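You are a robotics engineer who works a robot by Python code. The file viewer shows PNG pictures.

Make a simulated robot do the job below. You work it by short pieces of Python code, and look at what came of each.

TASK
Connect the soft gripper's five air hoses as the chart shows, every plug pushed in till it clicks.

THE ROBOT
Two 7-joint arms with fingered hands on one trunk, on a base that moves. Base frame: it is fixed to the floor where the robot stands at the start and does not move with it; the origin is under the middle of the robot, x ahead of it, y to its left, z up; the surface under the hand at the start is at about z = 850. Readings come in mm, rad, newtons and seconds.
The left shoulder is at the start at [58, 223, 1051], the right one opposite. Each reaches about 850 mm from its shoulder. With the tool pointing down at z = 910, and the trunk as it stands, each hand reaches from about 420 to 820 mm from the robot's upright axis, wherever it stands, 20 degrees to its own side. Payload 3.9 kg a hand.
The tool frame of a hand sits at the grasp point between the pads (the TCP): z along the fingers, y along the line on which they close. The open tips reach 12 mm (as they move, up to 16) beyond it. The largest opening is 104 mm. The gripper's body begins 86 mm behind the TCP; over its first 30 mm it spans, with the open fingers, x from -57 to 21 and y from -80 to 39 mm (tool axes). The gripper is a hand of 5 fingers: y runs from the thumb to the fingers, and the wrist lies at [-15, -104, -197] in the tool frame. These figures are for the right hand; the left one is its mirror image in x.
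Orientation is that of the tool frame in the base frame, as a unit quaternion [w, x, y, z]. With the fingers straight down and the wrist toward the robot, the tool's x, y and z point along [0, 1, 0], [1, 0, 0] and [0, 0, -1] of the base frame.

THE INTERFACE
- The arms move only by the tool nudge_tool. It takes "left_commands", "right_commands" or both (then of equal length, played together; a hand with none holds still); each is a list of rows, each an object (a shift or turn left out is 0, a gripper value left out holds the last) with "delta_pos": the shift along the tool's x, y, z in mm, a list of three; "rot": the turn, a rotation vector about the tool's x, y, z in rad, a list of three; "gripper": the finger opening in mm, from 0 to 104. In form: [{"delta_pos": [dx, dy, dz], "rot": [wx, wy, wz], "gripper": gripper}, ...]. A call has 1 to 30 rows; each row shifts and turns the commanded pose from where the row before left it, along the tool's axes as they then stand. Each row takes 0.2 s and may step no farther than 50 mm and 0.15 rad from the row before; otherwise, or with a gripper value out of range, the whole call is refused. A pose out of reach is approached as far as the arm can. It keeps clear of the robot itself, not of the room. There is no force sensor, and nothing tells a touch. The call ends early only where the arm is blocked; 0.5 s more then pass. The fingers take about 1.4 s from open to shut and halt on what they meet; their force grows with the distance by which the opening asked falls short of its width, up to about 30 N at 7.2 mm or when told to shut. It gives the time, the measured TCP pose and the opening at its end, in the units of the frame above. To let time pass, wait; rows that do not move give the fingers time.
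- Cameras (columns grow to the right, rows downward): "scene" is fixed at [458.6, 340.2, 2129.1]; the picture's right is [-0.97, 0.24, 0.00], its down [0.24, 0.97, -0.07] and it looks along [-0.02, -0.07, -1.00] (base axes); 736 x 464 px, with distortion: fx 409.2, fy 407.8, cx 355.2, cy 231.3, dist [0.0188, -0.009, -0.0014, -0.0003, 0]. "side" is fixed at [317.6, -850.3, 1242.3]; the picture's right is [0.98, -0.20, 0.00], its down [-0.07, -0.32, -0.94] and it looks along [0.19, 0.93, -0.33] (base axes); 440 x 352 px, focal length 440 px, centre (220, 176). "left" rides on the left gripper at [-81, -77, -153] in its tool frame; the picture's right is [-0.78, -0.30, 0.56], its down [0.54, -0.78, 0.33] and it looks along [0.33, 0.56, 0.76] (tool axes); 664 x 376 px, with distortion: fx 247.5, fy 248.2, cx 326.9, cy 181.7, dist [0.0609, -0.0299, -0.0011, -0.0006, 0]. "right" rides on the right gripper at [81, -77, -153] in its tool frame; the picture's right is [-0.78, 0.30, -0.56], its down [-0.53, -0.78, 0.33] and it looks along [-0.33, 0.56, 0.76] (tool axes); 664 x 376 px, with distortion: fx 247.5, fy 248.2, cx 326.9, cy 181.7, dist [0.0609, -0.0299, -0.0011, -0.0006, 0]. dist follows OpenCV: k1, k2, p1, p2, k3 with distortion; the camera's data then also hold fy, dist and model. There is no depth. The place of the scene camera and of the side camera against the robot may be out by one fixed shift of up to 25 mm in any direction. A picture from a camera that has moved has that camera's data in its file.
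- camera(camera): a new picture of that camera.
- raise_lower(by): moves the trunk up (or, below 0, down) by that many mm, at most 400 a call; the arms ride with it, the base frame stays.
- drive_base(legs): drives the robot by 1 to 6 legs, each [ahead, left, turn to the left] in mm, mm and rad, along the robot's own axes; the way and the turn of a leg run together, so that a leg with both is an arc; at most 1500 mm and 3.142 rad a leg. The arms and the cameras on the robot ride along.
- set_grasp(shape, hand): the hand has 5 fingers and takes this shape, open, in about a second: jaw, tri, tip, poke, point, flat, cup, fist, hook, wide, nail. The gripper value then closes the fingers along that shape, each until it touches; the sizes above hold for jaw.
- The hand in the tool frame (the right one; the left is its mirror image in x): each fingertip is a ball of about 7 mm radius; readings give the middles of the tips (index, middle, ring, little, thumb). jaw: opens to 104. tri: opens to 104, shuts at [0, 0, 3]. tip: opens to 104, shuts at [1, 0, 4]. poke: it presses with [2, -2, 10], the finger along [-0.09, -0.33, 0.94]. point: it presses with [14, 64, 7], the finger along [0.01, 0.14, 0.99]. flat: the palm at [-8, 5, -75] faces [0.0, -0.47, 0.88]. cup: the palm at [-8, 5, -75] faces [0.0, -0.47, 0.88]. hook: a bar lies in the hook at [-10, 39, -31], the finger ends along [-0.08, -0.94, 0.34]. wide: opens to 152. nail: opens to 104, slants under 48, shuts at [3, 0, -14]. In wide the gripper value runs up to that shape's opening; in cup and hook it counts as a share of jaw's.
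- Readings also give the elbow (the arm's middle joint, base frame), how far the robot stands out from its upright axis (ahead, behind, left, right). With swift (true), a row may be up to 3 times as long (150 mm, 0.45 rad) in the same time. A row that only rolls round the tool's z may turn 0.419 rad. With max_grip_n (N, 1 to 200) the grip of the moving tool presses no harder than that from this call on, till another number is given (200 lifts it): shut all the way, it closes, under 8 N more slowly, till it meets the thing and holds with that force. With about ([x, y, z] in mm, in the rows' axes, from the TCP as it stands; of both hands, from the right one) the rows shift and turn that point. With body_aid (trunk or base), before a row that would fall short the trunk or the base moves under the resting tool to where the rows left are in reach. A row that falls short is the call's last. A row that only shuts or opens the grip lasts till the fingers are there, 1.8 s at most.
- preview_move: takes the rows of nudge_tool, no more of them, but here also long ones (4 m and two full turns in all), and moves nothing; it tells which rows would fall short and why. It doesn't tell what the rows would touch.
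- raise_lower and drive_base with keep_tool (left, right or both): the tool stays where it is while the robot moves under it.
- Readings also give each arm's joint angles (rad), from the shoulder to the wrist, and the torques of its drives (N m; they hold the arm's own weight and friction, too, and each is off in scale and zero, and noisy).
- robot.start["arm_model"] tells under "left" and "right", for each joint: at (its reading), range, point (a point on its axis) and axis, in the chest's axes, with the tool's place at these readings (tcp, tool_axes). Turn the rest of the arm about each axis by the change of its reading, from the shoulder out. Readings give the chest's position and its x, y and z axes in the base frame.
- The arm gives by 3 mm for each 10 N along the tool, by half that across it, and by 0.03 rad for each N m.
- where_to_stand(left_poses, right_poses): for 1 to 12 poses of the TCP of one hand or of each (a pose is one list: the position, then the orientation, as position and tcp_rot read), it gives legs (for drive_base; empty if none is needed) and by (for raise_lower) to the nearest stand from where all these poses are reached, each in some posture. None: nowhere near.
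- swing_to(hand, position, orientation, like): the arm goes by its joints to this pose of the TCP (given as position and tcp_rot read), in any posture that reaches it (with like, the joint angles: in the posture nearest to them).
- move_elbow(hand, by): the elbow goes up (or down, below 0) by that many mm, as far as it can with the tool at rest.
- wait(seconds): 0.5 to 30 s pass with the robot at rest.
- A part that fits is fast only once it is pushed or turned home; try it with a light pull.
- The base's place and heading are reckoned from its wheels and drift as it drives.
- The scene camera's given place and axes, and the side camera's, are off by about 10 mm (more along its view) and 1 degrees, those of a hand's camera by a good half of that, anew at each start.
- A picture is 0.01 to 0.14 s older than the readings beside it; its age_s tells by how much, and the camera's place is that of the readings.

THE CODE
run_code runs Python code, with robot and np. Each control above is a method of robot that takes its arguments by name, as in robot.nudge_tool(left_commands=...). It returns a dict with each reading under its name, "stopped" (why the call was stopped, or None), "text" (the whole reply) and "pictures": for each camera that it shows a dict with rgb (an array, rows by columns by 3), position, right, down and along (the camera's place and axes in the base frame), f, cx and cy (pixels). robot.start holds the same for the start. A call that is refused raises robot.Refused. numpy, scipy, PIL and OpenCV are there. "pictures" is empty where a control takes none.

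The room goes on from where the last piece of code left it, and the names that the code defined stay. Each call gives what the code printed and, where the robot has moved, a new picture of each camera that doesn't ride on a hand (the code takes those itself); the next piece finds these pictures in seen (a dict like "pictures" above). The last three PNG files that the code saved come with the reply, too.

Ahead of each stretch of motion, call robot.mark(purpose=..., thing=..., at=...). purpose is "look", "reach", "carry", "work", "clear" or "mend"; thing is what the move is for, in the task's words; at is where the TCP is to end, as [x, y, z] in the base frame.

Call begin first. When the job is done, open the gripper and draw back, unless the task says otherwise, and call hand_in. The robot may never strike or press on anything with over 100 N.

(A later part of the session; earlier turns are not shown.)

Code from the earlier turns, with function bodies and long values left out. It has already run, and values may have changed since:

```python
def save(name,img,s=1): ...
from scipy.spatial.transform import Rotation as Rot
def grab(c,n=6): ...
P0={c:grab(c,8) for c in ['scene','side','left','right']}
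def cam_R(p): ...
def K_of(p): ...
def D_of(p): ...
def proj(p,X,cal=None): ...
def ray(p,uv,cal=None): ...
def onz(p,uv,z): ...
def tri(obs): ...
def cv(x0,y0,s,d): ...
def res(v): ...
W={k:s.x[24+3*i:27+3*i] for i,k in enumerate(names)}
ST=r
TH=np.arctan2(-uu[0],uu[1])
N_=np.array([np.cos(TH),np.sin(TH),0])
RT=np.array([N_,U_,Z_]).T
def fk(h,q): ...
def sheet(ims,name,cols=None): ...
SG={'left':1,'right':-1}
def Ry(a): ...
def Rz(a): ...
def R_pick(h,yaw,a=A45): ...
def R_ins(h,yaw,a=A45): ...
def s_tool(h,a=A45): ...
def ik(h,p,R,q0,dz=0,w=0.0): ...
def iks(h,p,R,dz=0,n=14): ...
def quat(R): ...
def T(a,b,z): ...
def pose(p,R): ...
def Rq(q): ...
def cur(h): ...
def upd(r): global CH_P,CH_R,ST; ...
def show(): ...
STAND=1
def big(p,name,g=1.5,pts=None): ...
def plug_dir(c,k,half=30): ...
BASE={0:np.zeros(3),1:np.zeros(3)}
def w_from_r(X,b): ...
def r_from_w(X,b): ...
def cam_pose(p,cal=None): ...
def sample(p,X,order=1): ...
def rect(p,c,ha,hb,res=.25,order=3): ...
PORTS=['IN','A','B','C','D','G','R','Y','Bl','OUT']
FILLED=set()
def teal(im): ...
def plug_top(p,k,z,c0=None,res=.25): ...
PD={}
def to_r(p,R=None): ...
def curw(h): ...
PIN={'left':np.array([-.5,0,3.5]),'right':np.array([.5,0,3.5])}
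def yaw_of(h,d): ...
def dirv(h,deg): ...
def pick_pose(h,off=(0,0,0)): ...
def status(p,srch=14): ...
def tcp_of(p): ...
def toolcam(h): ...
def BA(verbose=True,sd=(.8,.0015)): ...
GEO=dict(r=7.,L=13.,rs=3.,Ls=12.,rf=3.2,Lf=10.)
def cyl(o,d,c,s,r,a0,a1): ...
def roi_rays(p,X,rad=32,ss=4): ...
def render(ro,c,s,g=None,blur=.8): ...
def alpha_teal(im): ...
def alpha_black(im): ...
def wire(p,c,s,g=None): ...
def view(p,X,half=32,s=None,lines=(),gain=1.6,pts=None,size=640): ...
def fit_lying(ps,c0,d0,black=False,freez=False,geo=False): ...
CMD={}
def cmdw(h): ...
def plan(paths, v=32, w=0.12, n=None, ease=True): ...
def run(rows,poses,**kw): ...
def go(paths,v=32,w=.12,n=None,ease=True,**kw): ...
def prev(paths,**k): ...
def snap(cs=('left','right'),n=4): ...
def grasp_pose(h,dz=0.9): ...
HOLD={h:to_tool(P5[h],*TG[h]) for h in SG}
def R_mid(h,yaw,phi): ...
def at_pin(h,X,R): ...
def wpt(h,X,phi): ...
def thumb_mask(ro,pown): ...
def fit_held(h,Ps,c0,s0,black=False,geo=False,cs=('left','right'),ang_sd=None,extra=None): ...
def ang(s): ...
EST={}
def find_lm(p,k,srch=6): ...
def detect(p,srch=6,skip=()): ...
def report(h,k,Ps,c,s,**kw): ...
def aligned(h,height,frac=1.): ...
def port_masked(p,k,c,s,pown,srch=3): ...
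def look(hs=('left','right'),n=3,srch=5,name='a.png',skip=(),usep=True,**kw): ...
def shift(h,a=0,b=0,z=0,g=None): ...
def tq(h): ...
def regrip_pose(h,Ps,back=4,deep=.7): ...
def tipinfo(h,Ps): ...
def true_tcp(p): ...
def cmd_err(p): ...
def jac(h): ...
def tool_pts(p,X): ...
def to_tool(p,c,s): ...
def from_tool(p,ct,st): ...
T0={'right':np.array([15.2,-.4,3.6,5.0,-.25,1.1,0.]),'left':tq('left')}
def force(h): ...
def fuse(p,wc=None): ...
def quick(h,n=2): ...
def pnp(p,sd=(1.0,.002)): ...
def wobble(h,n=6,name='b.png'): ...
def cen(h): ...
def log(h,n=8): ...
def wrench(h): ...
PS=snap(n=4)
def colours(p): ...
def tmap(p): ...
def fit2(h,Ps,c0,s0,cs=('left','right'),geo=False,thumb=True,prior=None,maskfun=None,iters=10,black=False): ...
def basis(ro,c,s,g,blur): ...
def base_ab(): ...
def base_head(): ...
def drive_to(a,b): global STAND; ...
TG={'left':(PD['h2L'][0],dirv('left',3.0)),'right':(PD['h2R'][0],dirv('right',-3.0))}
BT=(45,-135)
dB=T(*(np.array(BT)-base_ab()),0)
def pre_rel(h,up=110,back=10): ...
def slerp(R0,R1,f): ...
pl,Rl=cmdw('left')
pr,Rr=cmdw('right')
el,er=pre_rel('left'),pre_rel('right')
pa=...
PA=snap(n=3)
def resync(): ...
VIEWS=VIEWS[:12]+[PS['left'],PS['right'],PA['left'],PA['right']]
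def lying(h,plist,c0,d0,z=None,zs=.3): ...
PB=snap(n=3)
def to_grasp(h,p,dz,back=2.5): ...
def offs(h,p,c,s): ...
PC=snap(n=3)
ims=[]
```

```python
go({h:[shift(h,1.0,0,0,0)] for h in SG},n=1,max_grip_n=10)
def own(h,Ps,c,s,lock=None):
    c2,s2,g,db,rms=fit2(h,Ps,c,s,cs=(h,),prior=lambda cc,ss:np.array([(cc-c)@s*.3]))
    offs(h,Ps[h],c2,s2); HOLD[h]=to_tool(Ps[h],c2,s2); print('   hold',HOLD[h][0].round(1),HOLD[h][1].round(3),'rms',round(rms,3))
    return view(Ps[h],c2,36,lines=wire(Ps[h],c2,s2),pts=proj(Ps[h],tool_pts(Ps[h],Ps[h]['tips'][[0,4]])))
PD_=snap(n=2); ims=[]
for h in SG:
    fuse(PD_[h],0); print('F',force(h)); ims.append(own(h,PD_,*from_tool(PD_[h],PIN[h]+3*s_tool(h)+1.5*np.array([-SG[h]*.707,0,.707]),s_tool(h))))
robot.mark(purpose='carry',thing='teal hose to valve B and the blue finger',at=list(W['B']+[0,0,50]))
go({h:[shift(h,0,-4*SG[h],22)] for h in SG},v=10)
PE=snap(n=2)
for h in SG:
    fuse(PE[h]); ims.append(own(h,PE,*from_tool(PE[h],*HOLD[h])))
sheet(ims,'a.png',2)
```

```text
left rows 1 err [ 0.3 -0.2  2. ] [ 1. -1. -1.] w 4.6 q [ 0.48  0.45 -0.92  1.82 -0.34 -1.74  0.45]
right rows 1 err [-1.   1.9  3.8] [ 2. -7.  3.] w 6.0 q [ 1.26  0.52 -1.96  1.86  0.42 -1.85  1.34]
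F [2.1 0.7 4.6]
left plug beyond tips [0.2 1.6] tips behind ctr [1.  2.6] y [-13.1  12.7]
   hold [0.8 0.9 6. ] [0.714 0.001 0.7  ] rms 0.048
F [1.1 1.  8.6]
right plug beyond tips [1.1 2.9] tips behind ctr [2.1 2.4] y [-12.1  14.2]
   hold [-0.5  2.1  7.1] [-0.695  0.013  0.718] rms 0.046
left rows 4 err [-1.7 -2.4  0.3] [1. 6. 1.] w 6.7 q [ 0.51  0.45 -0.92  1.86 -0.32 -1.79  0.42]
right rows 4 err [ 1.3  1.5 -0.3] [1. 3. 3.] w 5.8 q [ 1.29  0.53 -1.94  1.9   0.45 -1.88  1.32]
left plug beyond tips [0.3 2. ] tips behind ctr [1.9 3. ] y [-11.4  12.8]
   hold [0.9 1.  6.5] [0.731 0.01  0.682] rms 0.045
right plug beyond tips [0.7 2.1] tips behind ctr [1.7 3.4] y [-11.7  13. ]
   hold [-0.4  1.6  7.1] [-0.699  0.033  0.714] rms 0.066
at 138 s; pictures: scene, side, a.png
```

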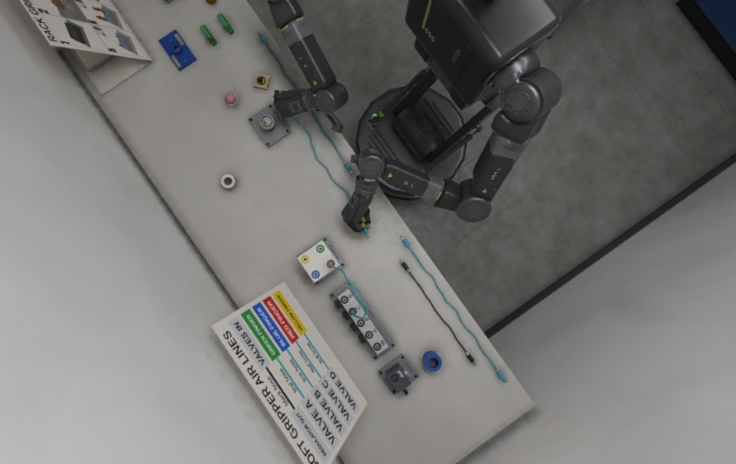

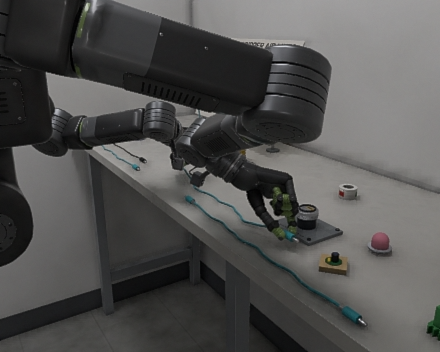

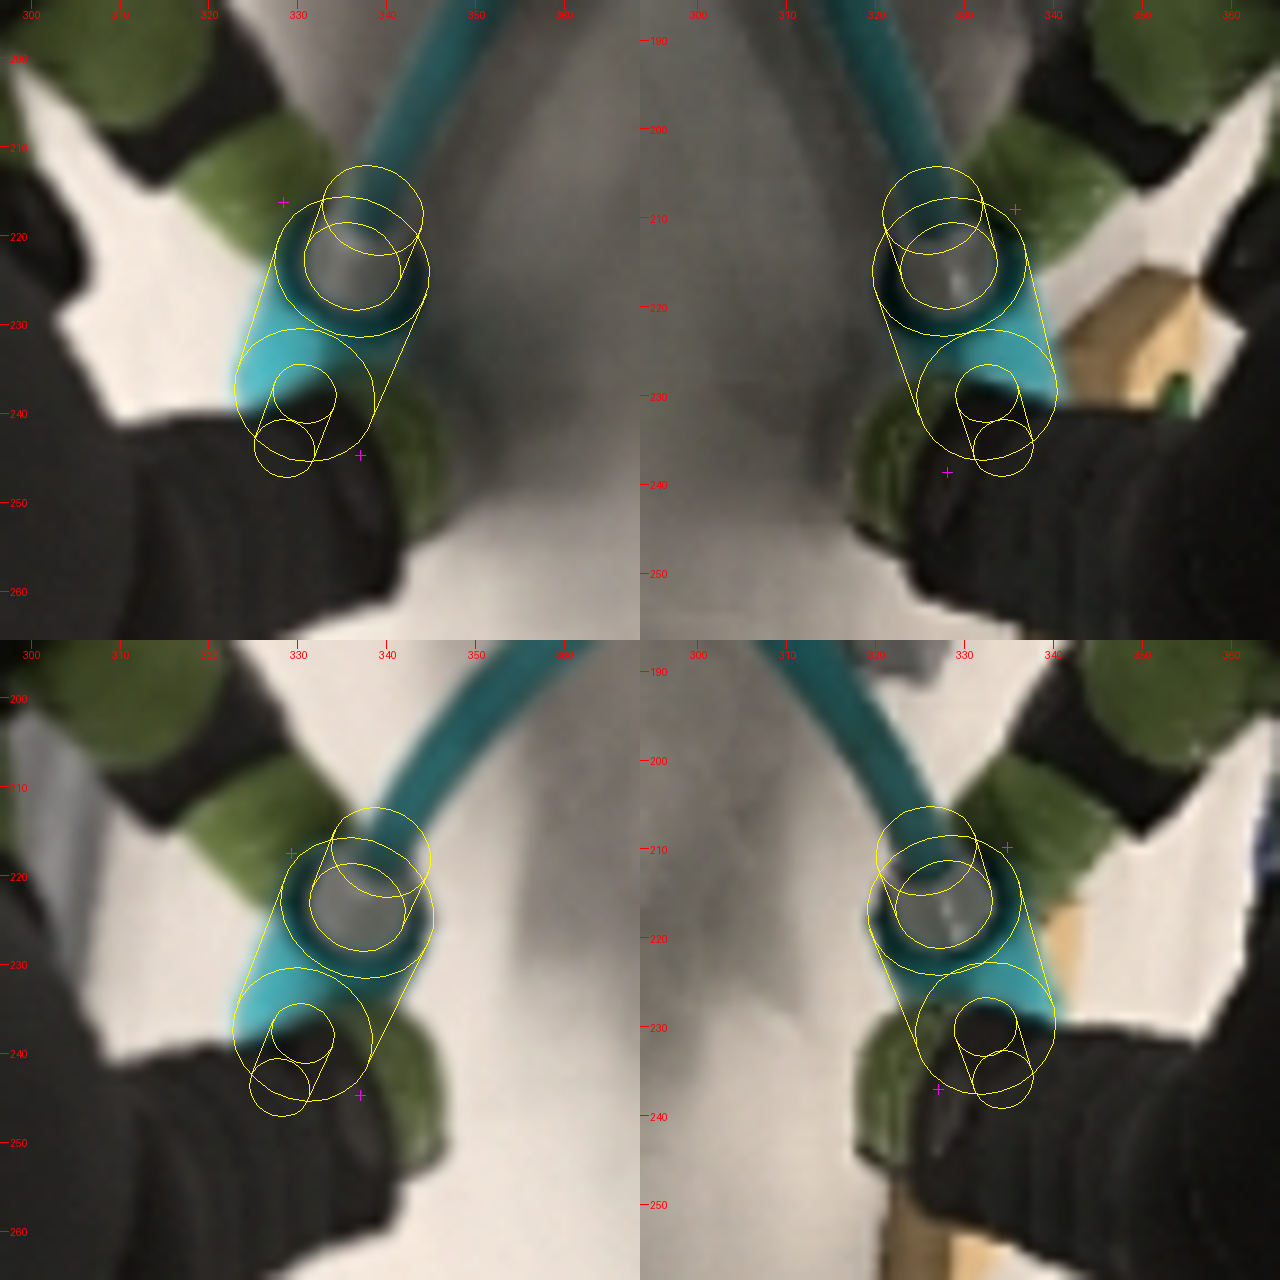

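```python
y0={h:yaw_of(h,TG[h][1]) for h in SG}; YW={'left':TH+.15,'right':TH-.2}
pa={'left':[wpt('left',T(500,85,925),30),wpt('left',T(510,45,980),65),wpt('left',T(520,22,1010),90)],
    'right':[wpt('right',T(480,-330,945),30),wpt('right',T(500,-250,1030),65),wpt('right',T(520,-203,1075),90)]}
prev(pa,v=28,w=.12); go(pa,v=28,w=.12)
print('old arch',[(onz(P0['scene'],q,z)@RT).round(0) for q,z in [((352,285),1100),((366,305),1140),((366,316),1090)]])
drive_to(50,172); resync(); show()
PF=snap(('left','right','side'),n=2); ims=[]
for h in SG:
    fuse(PF[h]); print(list(detect(PF[h],8))); big(PF[h],h[0]+'.png',pts=proj(PF[h],[W[k] for k in PORTS]))
```

```text
{'left': 17, 'right': 17} every row is in reach
left 
left rows 17 err [-1.5  1.3 -0.7] [-0.  2. -3.] w 6.8 q [ 0.29  0.27  0.06  2.06  0.76 -1.44  0.67]
right rows 17 err [ 0.3 -0.   0.3] [ 1. -4.  1.] w 5.8 q [ 1.2   0.91 -1.26  2.17  0.72 -0.97  1.87]
old arch [array([ 615.,  208., 1100.]), array([ 613.,  263., 1140.]), array([ 631.,  291., 1090.])]
left after drive err [-1.7 -1.  -0.4]
right after drive err [-0.  -3.   0.3]
left resync [-1.5 -1.2  0.2]
right resync [ 0.6 -2.5  0.9]
t 145.3 base [ 50.9 178.6] -0.0032 chest [  21.  174. 1244.] travel [-357.0, 35.0]
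left [ 523.1  335.8 1011.7] w 5.9 q [ 0.29  0.27  0.06  2.06  0.76 -1.44  0.67] elb [169. 487. 944.] tips [-0.4, 12.4, 4.9] [-1.2, -12.2, 3.1]
right [ 522.   103.2 1077.4] w 5.8 q [ 1.2   0.91 -1.26  2.17  0.73 -0.97  1.87] elb [ 264. -295. 1170.] tips [0.6, 13.3, 5.1] [0.2, -11.4, 3.5]
['G', 'Bl', 'OUT', 'g1', 'g2', 'g3', 'v1']
['IN', 'A', 'B', 'D', 'Bl', 'v1', 'v2', 'v3', 'r1']
at 145 s; pictures: scene, side, l.png, r.png
```

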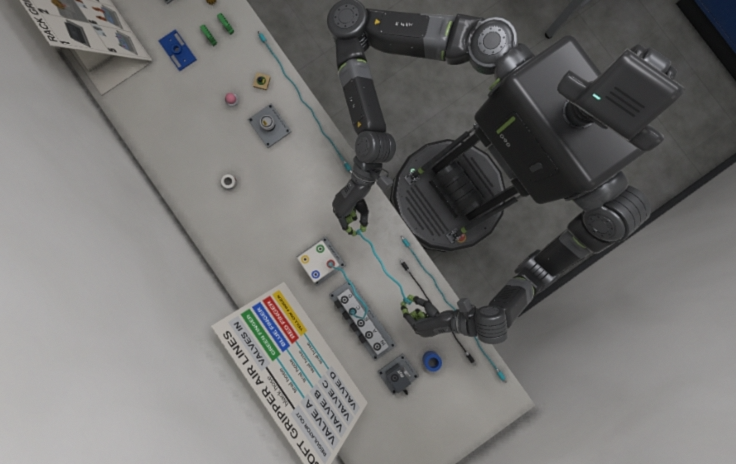

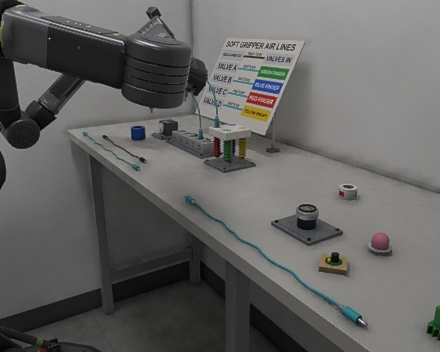

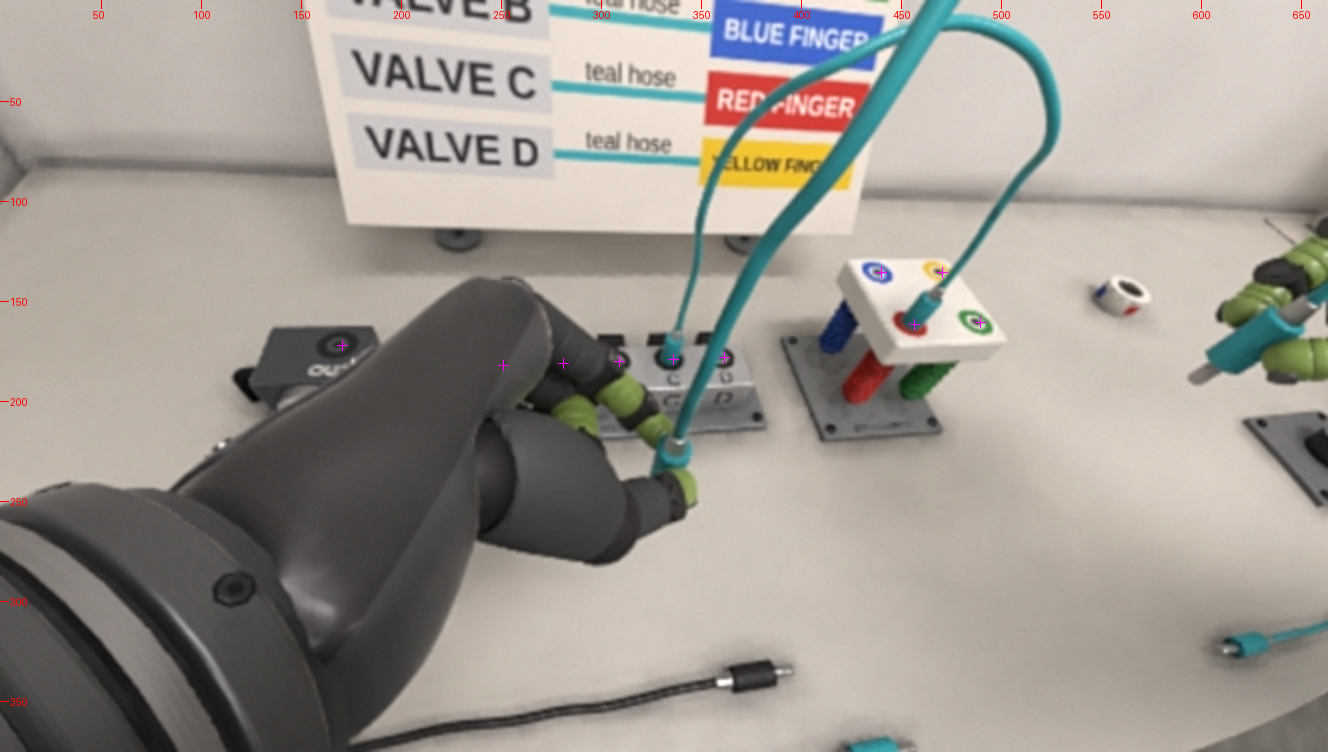

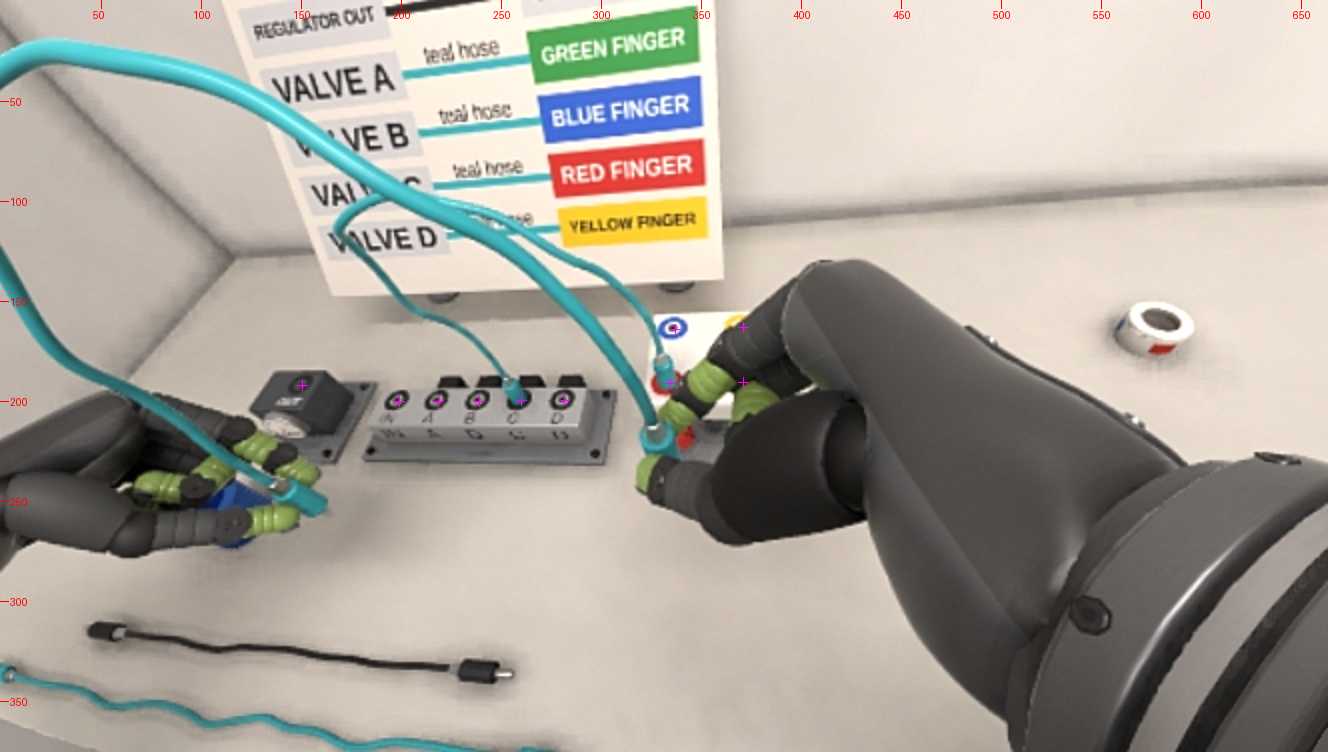

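```python
VIEWS+=[PF['left'],PF['right']]; BA()
def report(h,k,Ps,c,s,ysd=1.0,**kw):
    pc,R=true_tcp(Ps[h])
    def pr(cc,ss):
        ct=R.T@(cc-pc); st=R.T@ss; y=(ct-((ct-PIN[h])@st)*st)[1]; return np.array([y*.12/ysd])
    c2,s2,g,db,rms=fit2(h,Ps,c,s,prior=pr,**kw); EST[h]=(c2,s2); HOLD[h]=to_tool(Ps[h],c2,s2)
    print(h,k,'tip-port',((c2+(GEO['L']+GEO['Ls'])*s2-W[k])@RT).round(1),'ctr',((c2-W[k])@RT).round(1),'tilt',ang(s2),'hold',HOLD[h][0].round(1),HOLD[h][1].round(3),'rms',round(rms,3))
    offs(h,Ps[h],c2,s2)
    return [view(Ps[q],c2+8*s2,int(np.clip(33*247/((c2-cam_pose(Ps[q])[1])@cam_pose(Ps[q])[0][:,2]),24,60)),lines=wire(Ps[q],c2,s2),pts=[proj(Ps[q],W[k])],gain=1.9) for q in SG]
PORT={'left':'B','right':'Bl'}; ims=[]
for h in SG: ims+=report(h,PORT[h],PF,*from_tool(PF[h],*HOLD[h]))
sheet(ims,'a.png',2)
print([(tri(o)@RT).round(0) for o in ([(PF['left'],(478,10)),(PF['right'],(205,100))],[(PF['left'],(523,72)),(PF['right'],(300,135))],[(PF['left'],(350,100)),(PF['right'],(205,153))])])
```

```text
left [-0.86 -2.49 -6.01] [ 4.4 -9.7  4.1] +- [0.46 0.65 0.73]
right [-3.03  1.64 -5.72] [ -4.  -12.4  -2.3] +- [0.52 0.71 0.84]
base {1: [-0.0035, -2.6251, 0.0021], 2: [1.0183, -0.9517, 0.0042], 3: [1.2215, -3.7476, 0.0044]}
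{'IN': [668.5, 409.0, 890.1], 'D': [668.8, 241.3, 890.1], 'G': [637.1, 79.3, 960.1], 'Bl': [689.0, 131.4, 960.1], 'OUT': [677.4, 508.0, 905.7], 'v1': [631.0, 211.1, 858.8]} sz 0.55
rms [0.2, 0.2, 0.2, 0.2, 0.4, 0.1, 0.2, 0.3]
left B tip-port [-144.2    2.5   92.4] ctr [-144.2    3.1  116.6] tilt [-0.  -1.6] hold [0.4 1.3 7.9] [ 0.687 -0.004  0.727] rms 0.063
left plug beyond tips [1.5 2.1] tips behind ctr [2.7 4.5] y [-11.1  13.5]
right Bl tip-port [-164.1  -24.6   86.5] ctr [-163.9  -24.6  110.7] tilt [-0.5 -0. ] hold [-1.1  1.6  8.3] [-0.709 -0.005  0.705] rms 0.057
right plug beyond tips [1.1 2.5] tips behind ctr [3.5 4.2] y [-11.7  13. ]
[array([ 623.,  227., 1131.]), array([ 623.,  147., 1087.]), array([ 648.,  295., 1039.])]
at 145 s; pictures: a.png
```

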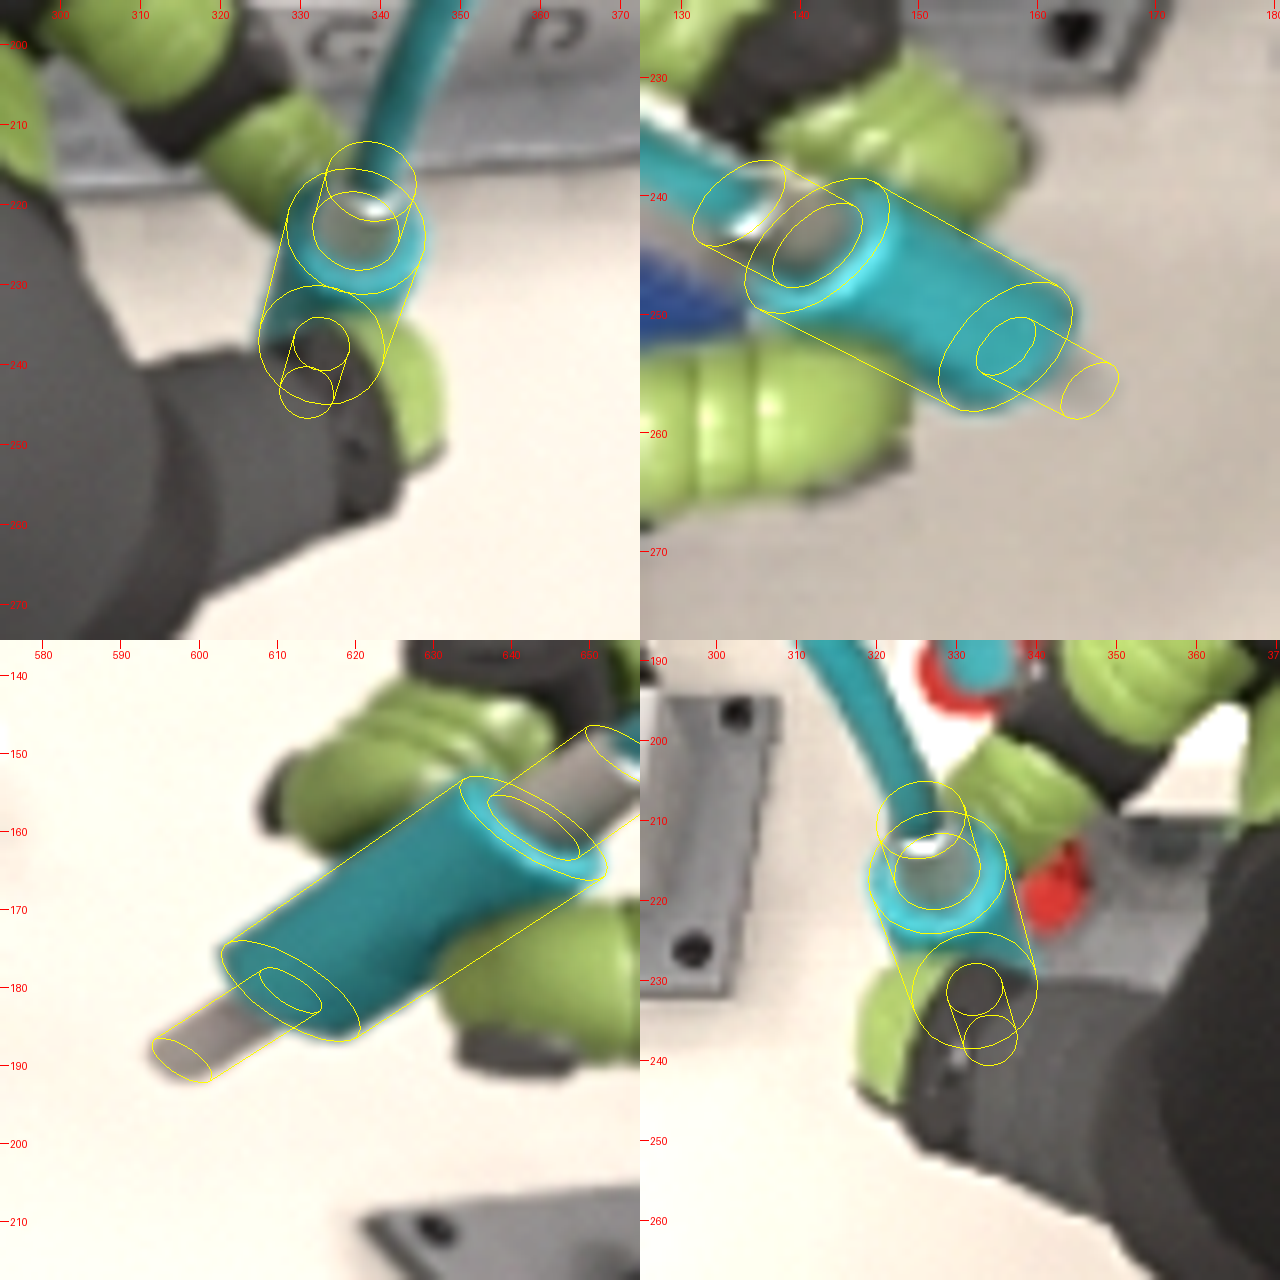

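```python
GEO['Ls']=12.75
def report(h,k,Ps,c,s,ysd=1.2,**kw):
    pc,R=true_tcp(Ps[h])
    def pr(cc,ss):
        ct=R.T@(cc-pc); st=R.T@ss; y=(ct-((ct-PIN[h])@st)*st)[1]-1.0; return np.array([y*.12/ysd])
    c2,s2,g,db,rms=fit2(h,Ps,c,s,prior=pr,**kw); EST[h]=(c2,s2); HOLD[h]=to_tool(Ps[h],c2,s2)
    print(h,k,'tip-port',((c2+(GEO['L']+GEO['Ls'])*s2-W[k])@RT).round(1),'ctr',((c2-W[k])@RT).round(1),'tilt',ang(s2),'hold',HOLD[h][0].round(1),HOLD[h][1].round(3),'rms',round(rms,3))
    offs(h,Ps[h],c2,s2)
    return [view(Ps[q],c2+8*s2,int(np.clip(33*247/((c2-cam_pose(Ps[q])[1])@cam_pose(Ps[q])[0][:,2]),24,60)),lines=wire(Ps[q],c2,s2),pts=[proj(Ps[q],W[k])],gain=1.9) for q in SG]
def see(hs=('left','right'),n=2,name='a.png',srch=5,**kw):
    Ps=snap(n=n); ims=[]
    for g in SG: fuse(Ps[g]); detect(Ps[g],srch); pnp(Ps[g])
    for h in hs:
        g='left' if h=='right' else 'right'; k=PORT[h]
        if k not in FILLED and k not in Ps[g]['obs']:
            r=port_masked(Ps[g],k,*from_tool(Ps[h],*HOLD[h]),Ps[h])
            if r is not None and r[1]>.9 and np.linalg.norm(r[2])<1.2: Ps[g]['obs'][k]=r[0]; pnp(Ps[g])
    print({g:list(Ps[g]['obs']) for g in SG})
    for h in hs: ims+=report(h,PORT[h],Ps,*from_tool(Ps[h],*HOLD[h]),**kw)
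    if ims: sheet(ims,name,2)
    return Ps
fl,fr=aligned('left',9),aligned('right',9)
pa={'left':[(fl[0]+T(-55,10,85),fl[1]),(fl[0]+T(-3,8,60),fl[1]),(fl[0]+T(0,0,15),fl[1]),fl],
    'right':[(fr[0]+T(-65,-30,80),fr[1]),(fr[0]+T(0,-26,58),fr[1]),(fr[0]+T(0,-1,15),fr[1]),fr]}
prev(pa,v=22); go(pa,v=22)
upd(robot.wait(seconds=.5))
PP=see(); big(PP['left'],'l.png'); big(PP['right'],'r.png')
```

```text
{'left': 14, 'right': 14} every row is in reach
left 
left rows 14 err [-0.4 -2.  -1.5] [-2.  5.  4.] w 7.5 q [ 0.57  0.23 -0.1   1.35  0.77 -1.07  0.41]
right rows 14 err [ 0.6 -0.  -1.8] [4. 6. 4.] w 6.1 q [ 1.19  0.56 -1.32  1.41  0.86 -0.63  1.49]
{'left': ['D', 'Bl', 'g1', 'g2', 'g3', 'v1'], 'right': ['D', 'G', 'g1', 'g2', 'v1']}
left B tip-port [-3.1  1.2 13.7] ctr [-3.3  1.6 38.7] tilt [ 0.3 -0.9] hold [-2.  -1.3  2. ] [ 0.678 -0.002  0.735] rms 0.093
left plug beyond tips [-0.8 -0.2] tips behind ctr [-3.2 -1.4] y [-13.7  10.9]
right Bl tip-port [-0.3  0.4  8.4] ctr [ 0.2  0.2 33.4] tilt [-1.3  0.5] hold [-1.1  1.7  8.2] [-0.707 -0.028  0.706] rms 0.055
right plug beyond tips [1.  2.4] tips behind ctr [3.2 3.9] y [-12.5  11.8]
at 149 s; pictures: scene, side, a.png, l.png, r.png
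```

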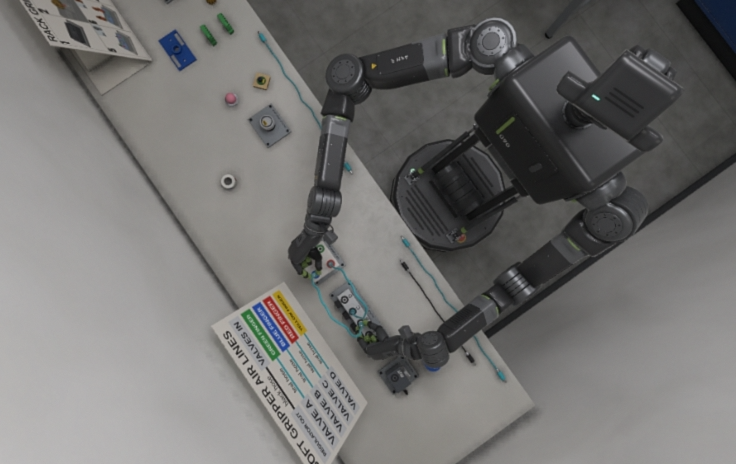

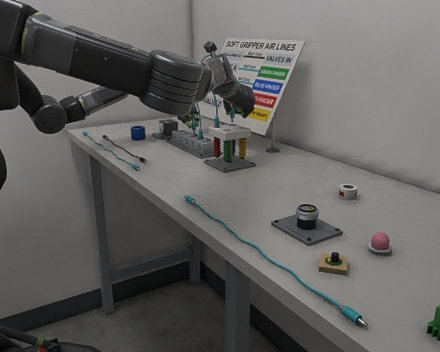

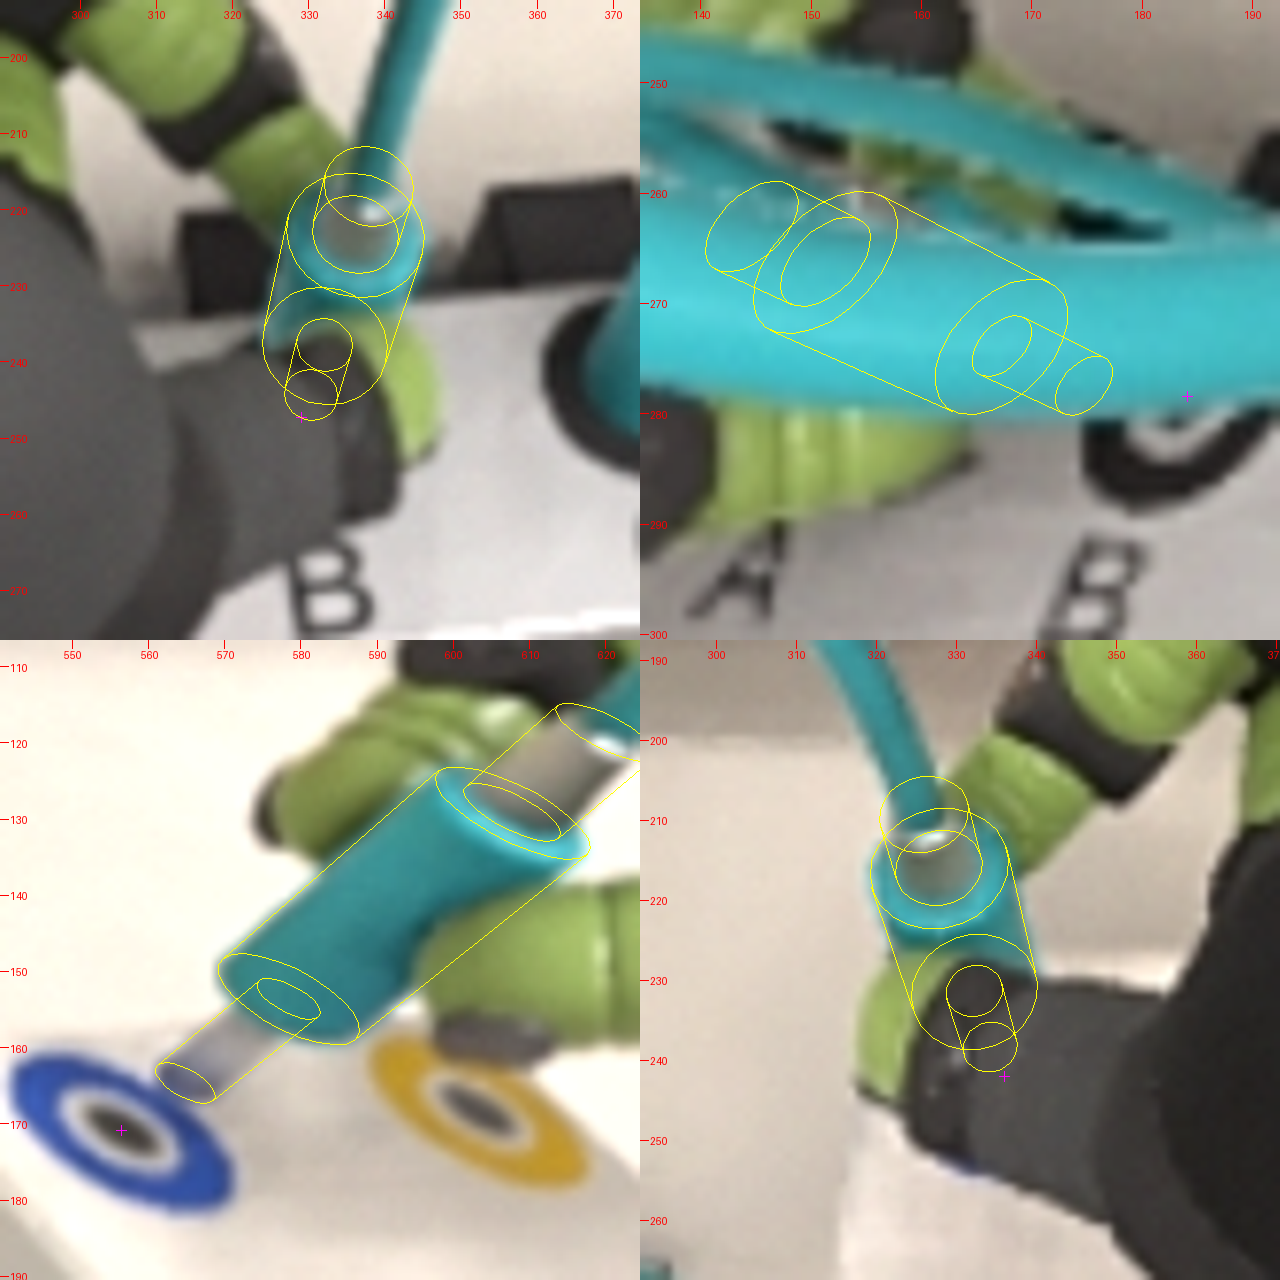

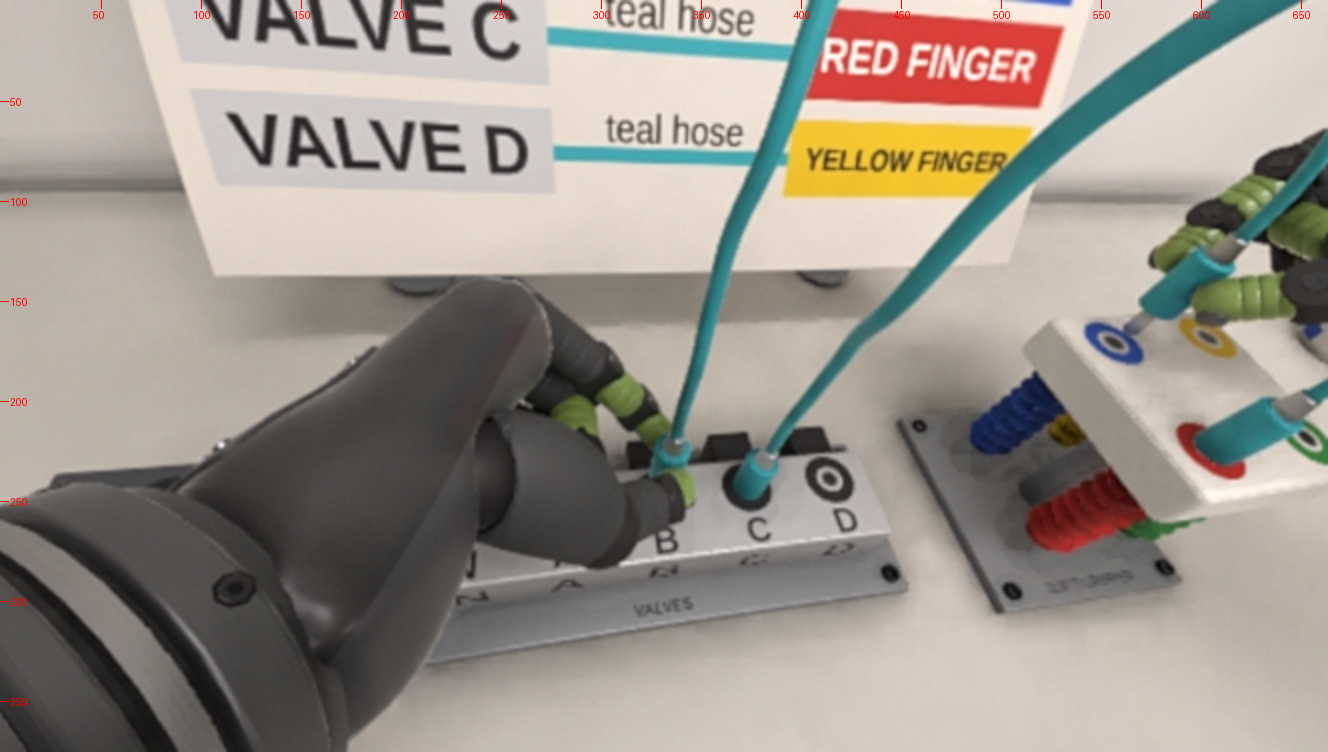

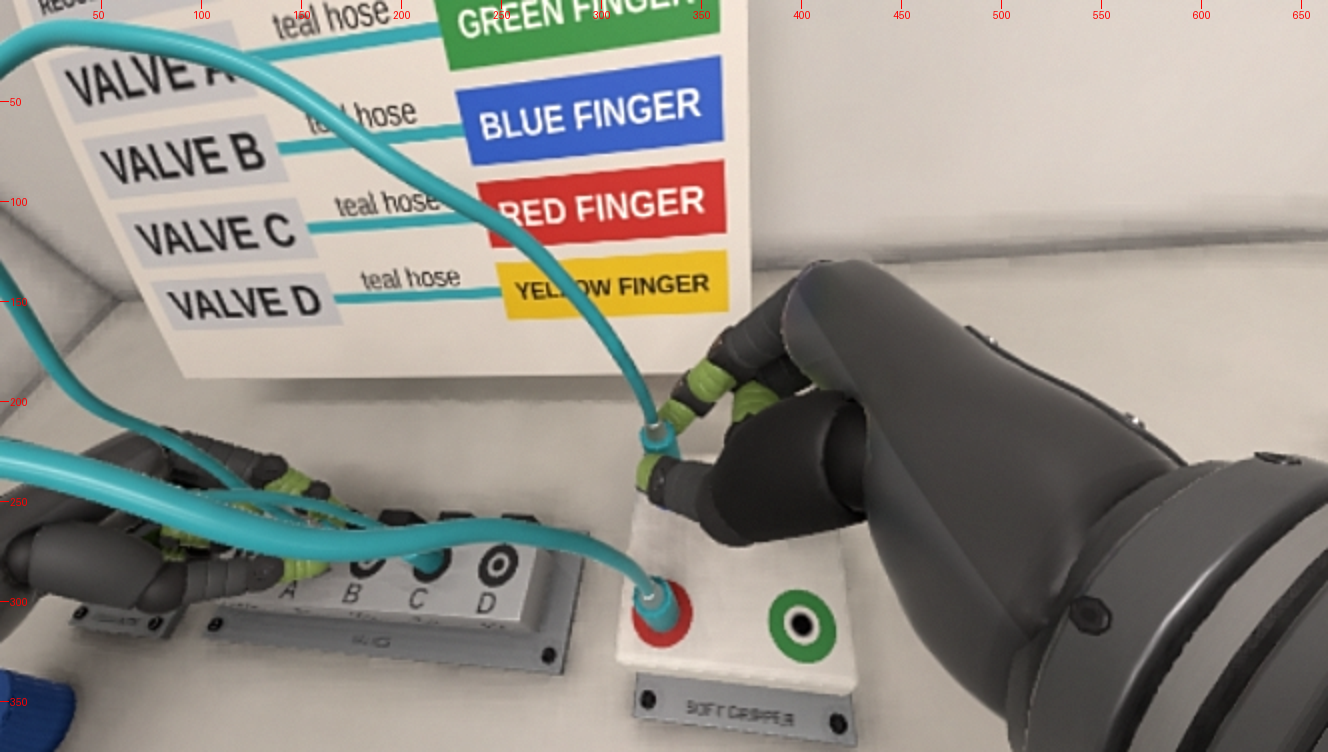

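```python
HOLD['left']=(np.array([.4,1.3,7.9]),np.array([.687,-.004,.727])/np.linalg.norm([.687,-.004,.727]))
T0['right']=tq('right')
robot.mark(purpose='work',thing='push the teal hose plug into the blue finger port',at=list(W['Bl']+[0,0,18]))
go({'right':[shift('right',.3,-.4,-4),shift('right',.3,-.4,-12.5)]},n=4); print('F',force('right'))
PP=see(('right',))
```

```text
right rows 4 err [-1.  -0.3 -0.7] [5. 4. 4.] w 7.3 q [ 1.17  0.55 -1.32  1.4   0.84 -0.61  1.49]
F [-1.2 -1.3  3.8]
{'left': ['D', 'g1', 'g2', 'g3', 'v1', 'Bl'], 'right': ['B', 'D', 'G', 'g1', 'g2', 'v1']}
right Bl tip-port [-0.5  0.7 -2.5] ctr [ 0.3  0.2 22.5] tilt [-2.   1.1] hold [-0.4  1.9  7.4] [-0.702 -0.043  0.711] rms 0.055
right plug beyond tips [1.5 2.4] tips behind ctr [4.  2.7] y [-11.3  12. ]
at 151 s; pictures: scene, side, a.png
```

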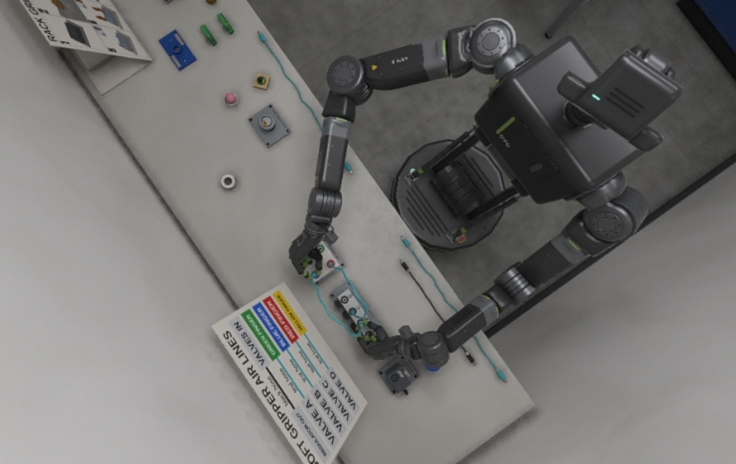

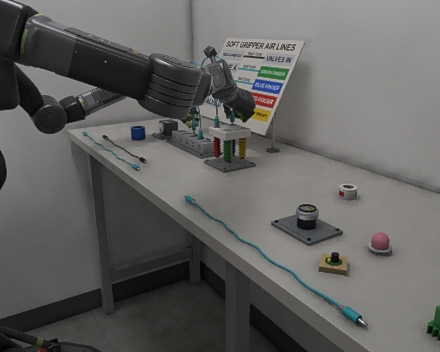

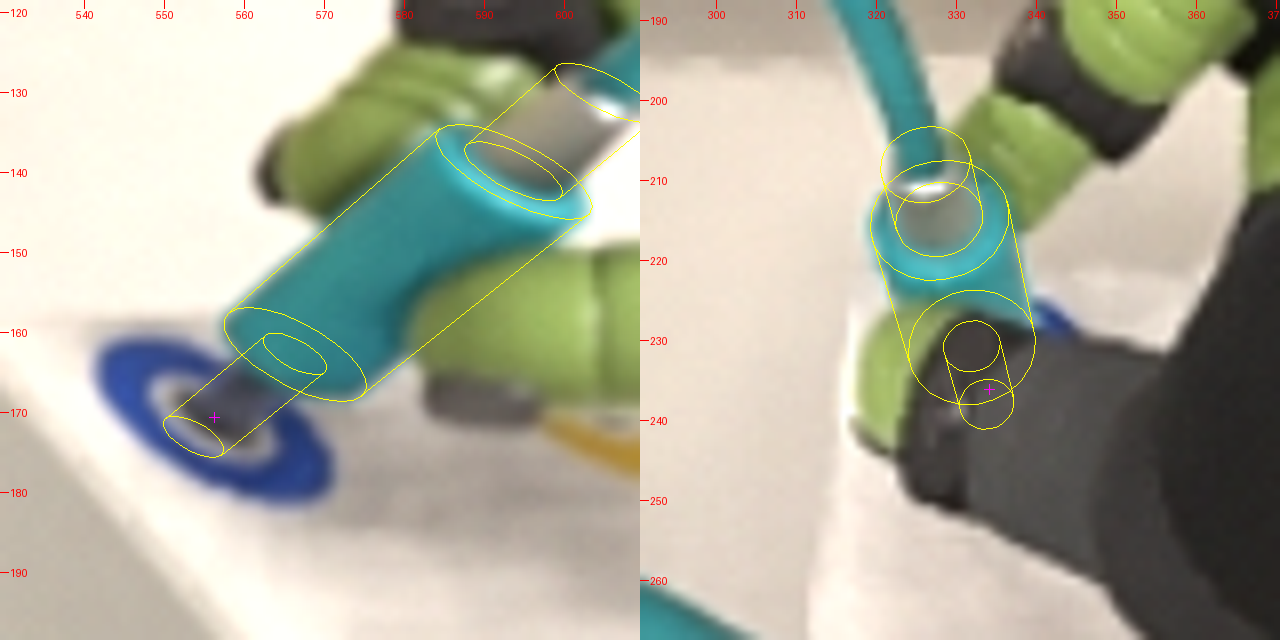

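```python
go({'right':[shift('right',0,.5,-15.5)]},n=5,max_grip_n=19); print('F',force('right'))
PP=see(('right',))
```

```text
right rows 5 err [-0.7 -1.2  3.4] [ 9. -2.  5.] w 7.7 q [ 1.14  0.54 -1.31  1.38  0.83 -0.58  1.49]
F [ 1.5 -0.5  9.5]
{'left': ['D', 'g1', 'g2', 'g3', 'v1'], 'right': ['B', 'D', 'G', 'g1', 'g2', 'v1']}
right Bl tip-port [  0.    0.3 -11.8] ctr [ 1.   0.2 13.1] tilt [-2.2  0.2] hold [0.2 2.3 6.4] [-0.718 -0.048  0.695] rms 0.054
right plug beyond tips [1.9 1. ] tips behind ctr [1.7 2.1] y [-10.7  11.5]
at 153 s; pictures: scene, side, a.png
```

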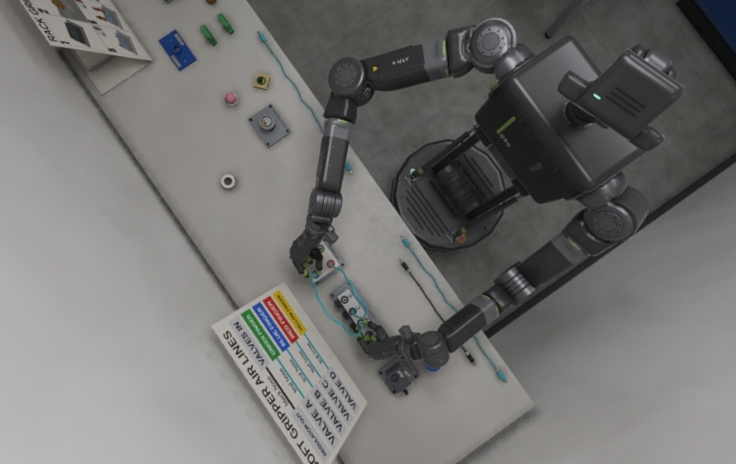

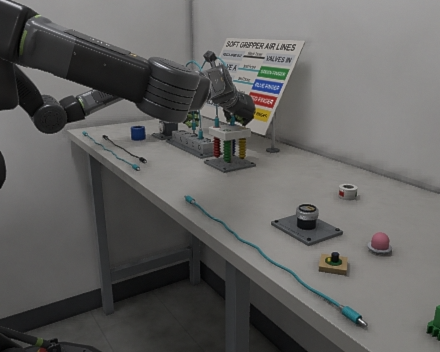

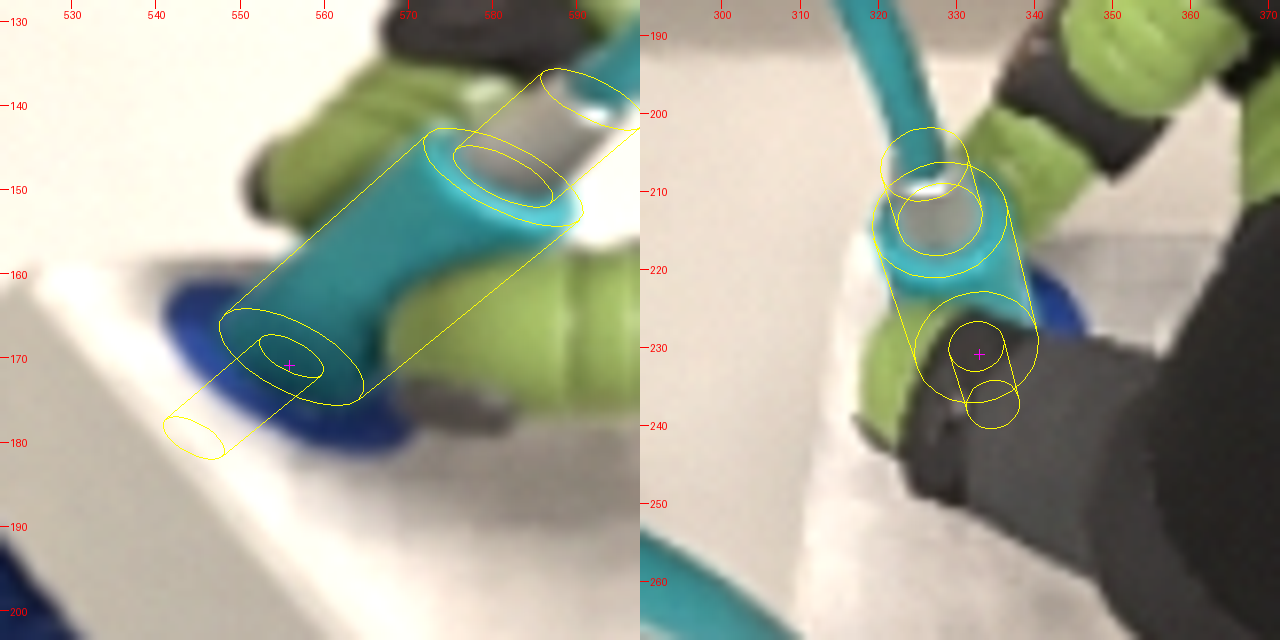

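```python
def pull_release(h,up=9,w=27):
    k=PORT[h]; robot.mark(purpose='work',thing=f'light pull on the plug in port {k}',at=list(W[k]+[0,0,20]))
    go({h:[shift(h,0,0,up)]},n=3); F=force(h); print('pull F',F)
    Ps=see((h,),cs=CS[h]); z=(EST[h][0]-W[k])[2]
    if z>14.8: print('NOT SEATED',z); return False
    FILLED.add(k); robot.mark(purpose='clear',thing=f'plug in port {k}',at=list(W[k]+[0,0,20]))
    go({h:[shift(h,0,0,0,w)]},n=1); return True
CS={'left':('left','right'),'right':('left','right')}
if pull_release('right'):
    pr,Rr=cmdw('right')
    go({'right':[(pr+T(0,-42,28),Rr,28),(T(610,75,1035),Rr),(T(545,120,1000),Rr)]},v=26)
    PP=see(('left',)); big(PP['right'],'r.png')
```

```text
right rows 3 err [-0.2  0.3 -1.9] [1. 5. 2.] w 6.5 q [ 1.16  0.55 -1.33  1.39  0.83 -0.6   1.51]
pull F [ 2.1  1.6 -2.6]
{'left': ['D', 'g1', 'g2', 'g3', 'v1', 'Bl'], 'right': ['B', 'D', 'G', 'g1', 'g2', 'v1']}
right Bl tip-port [ -0.4   0.9 -12.1] ctr [ 0.1  0.3 12.8] tilt [-1.1  1.3] hold [-1.8  1.7  8.4] [-0.695 -0.027  0.718] rms 0.054
right plug beyond tips [1.8 3.6] tips behind ctr [4.4 4.3] y [-11.3  11.8]
right rows 1 err [-0.8 -1.2 -1.3] [1. 5. 2.] w 28.2 q [ 1.16  0.55 -1.33  1.39  0.83 -0.6   1.5 ]
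right rows 11 err [-2.  -1.3  0.8] [2. 3. 3.] w 28.3 q [ 1.01  0.81 -1.27  2.02  0.51 -0.86  1.87]
{'left': ['D', 'Y', 'g1', 'g2', 'g3', 'v1'], 'right': ['IN', 'B', 'D', 'Y', 'g2', 'v1', 'v2', 'v3', 'r1']}
left B tip-port [-1.5 -0.4  8.3] ctr [-0.9 -0.2 33.3] tilt [-1.3 -0.4] hold [0.4 0.9 7.4] [ 0.686 -0.029  0.727] rms 0.059
left plug beyond tips [1.2 1.8] tips behind ctr [2.7 3.8] y [-11.5  13.1]
at 159 s; pictures: scene, side, a.png, r.png
```

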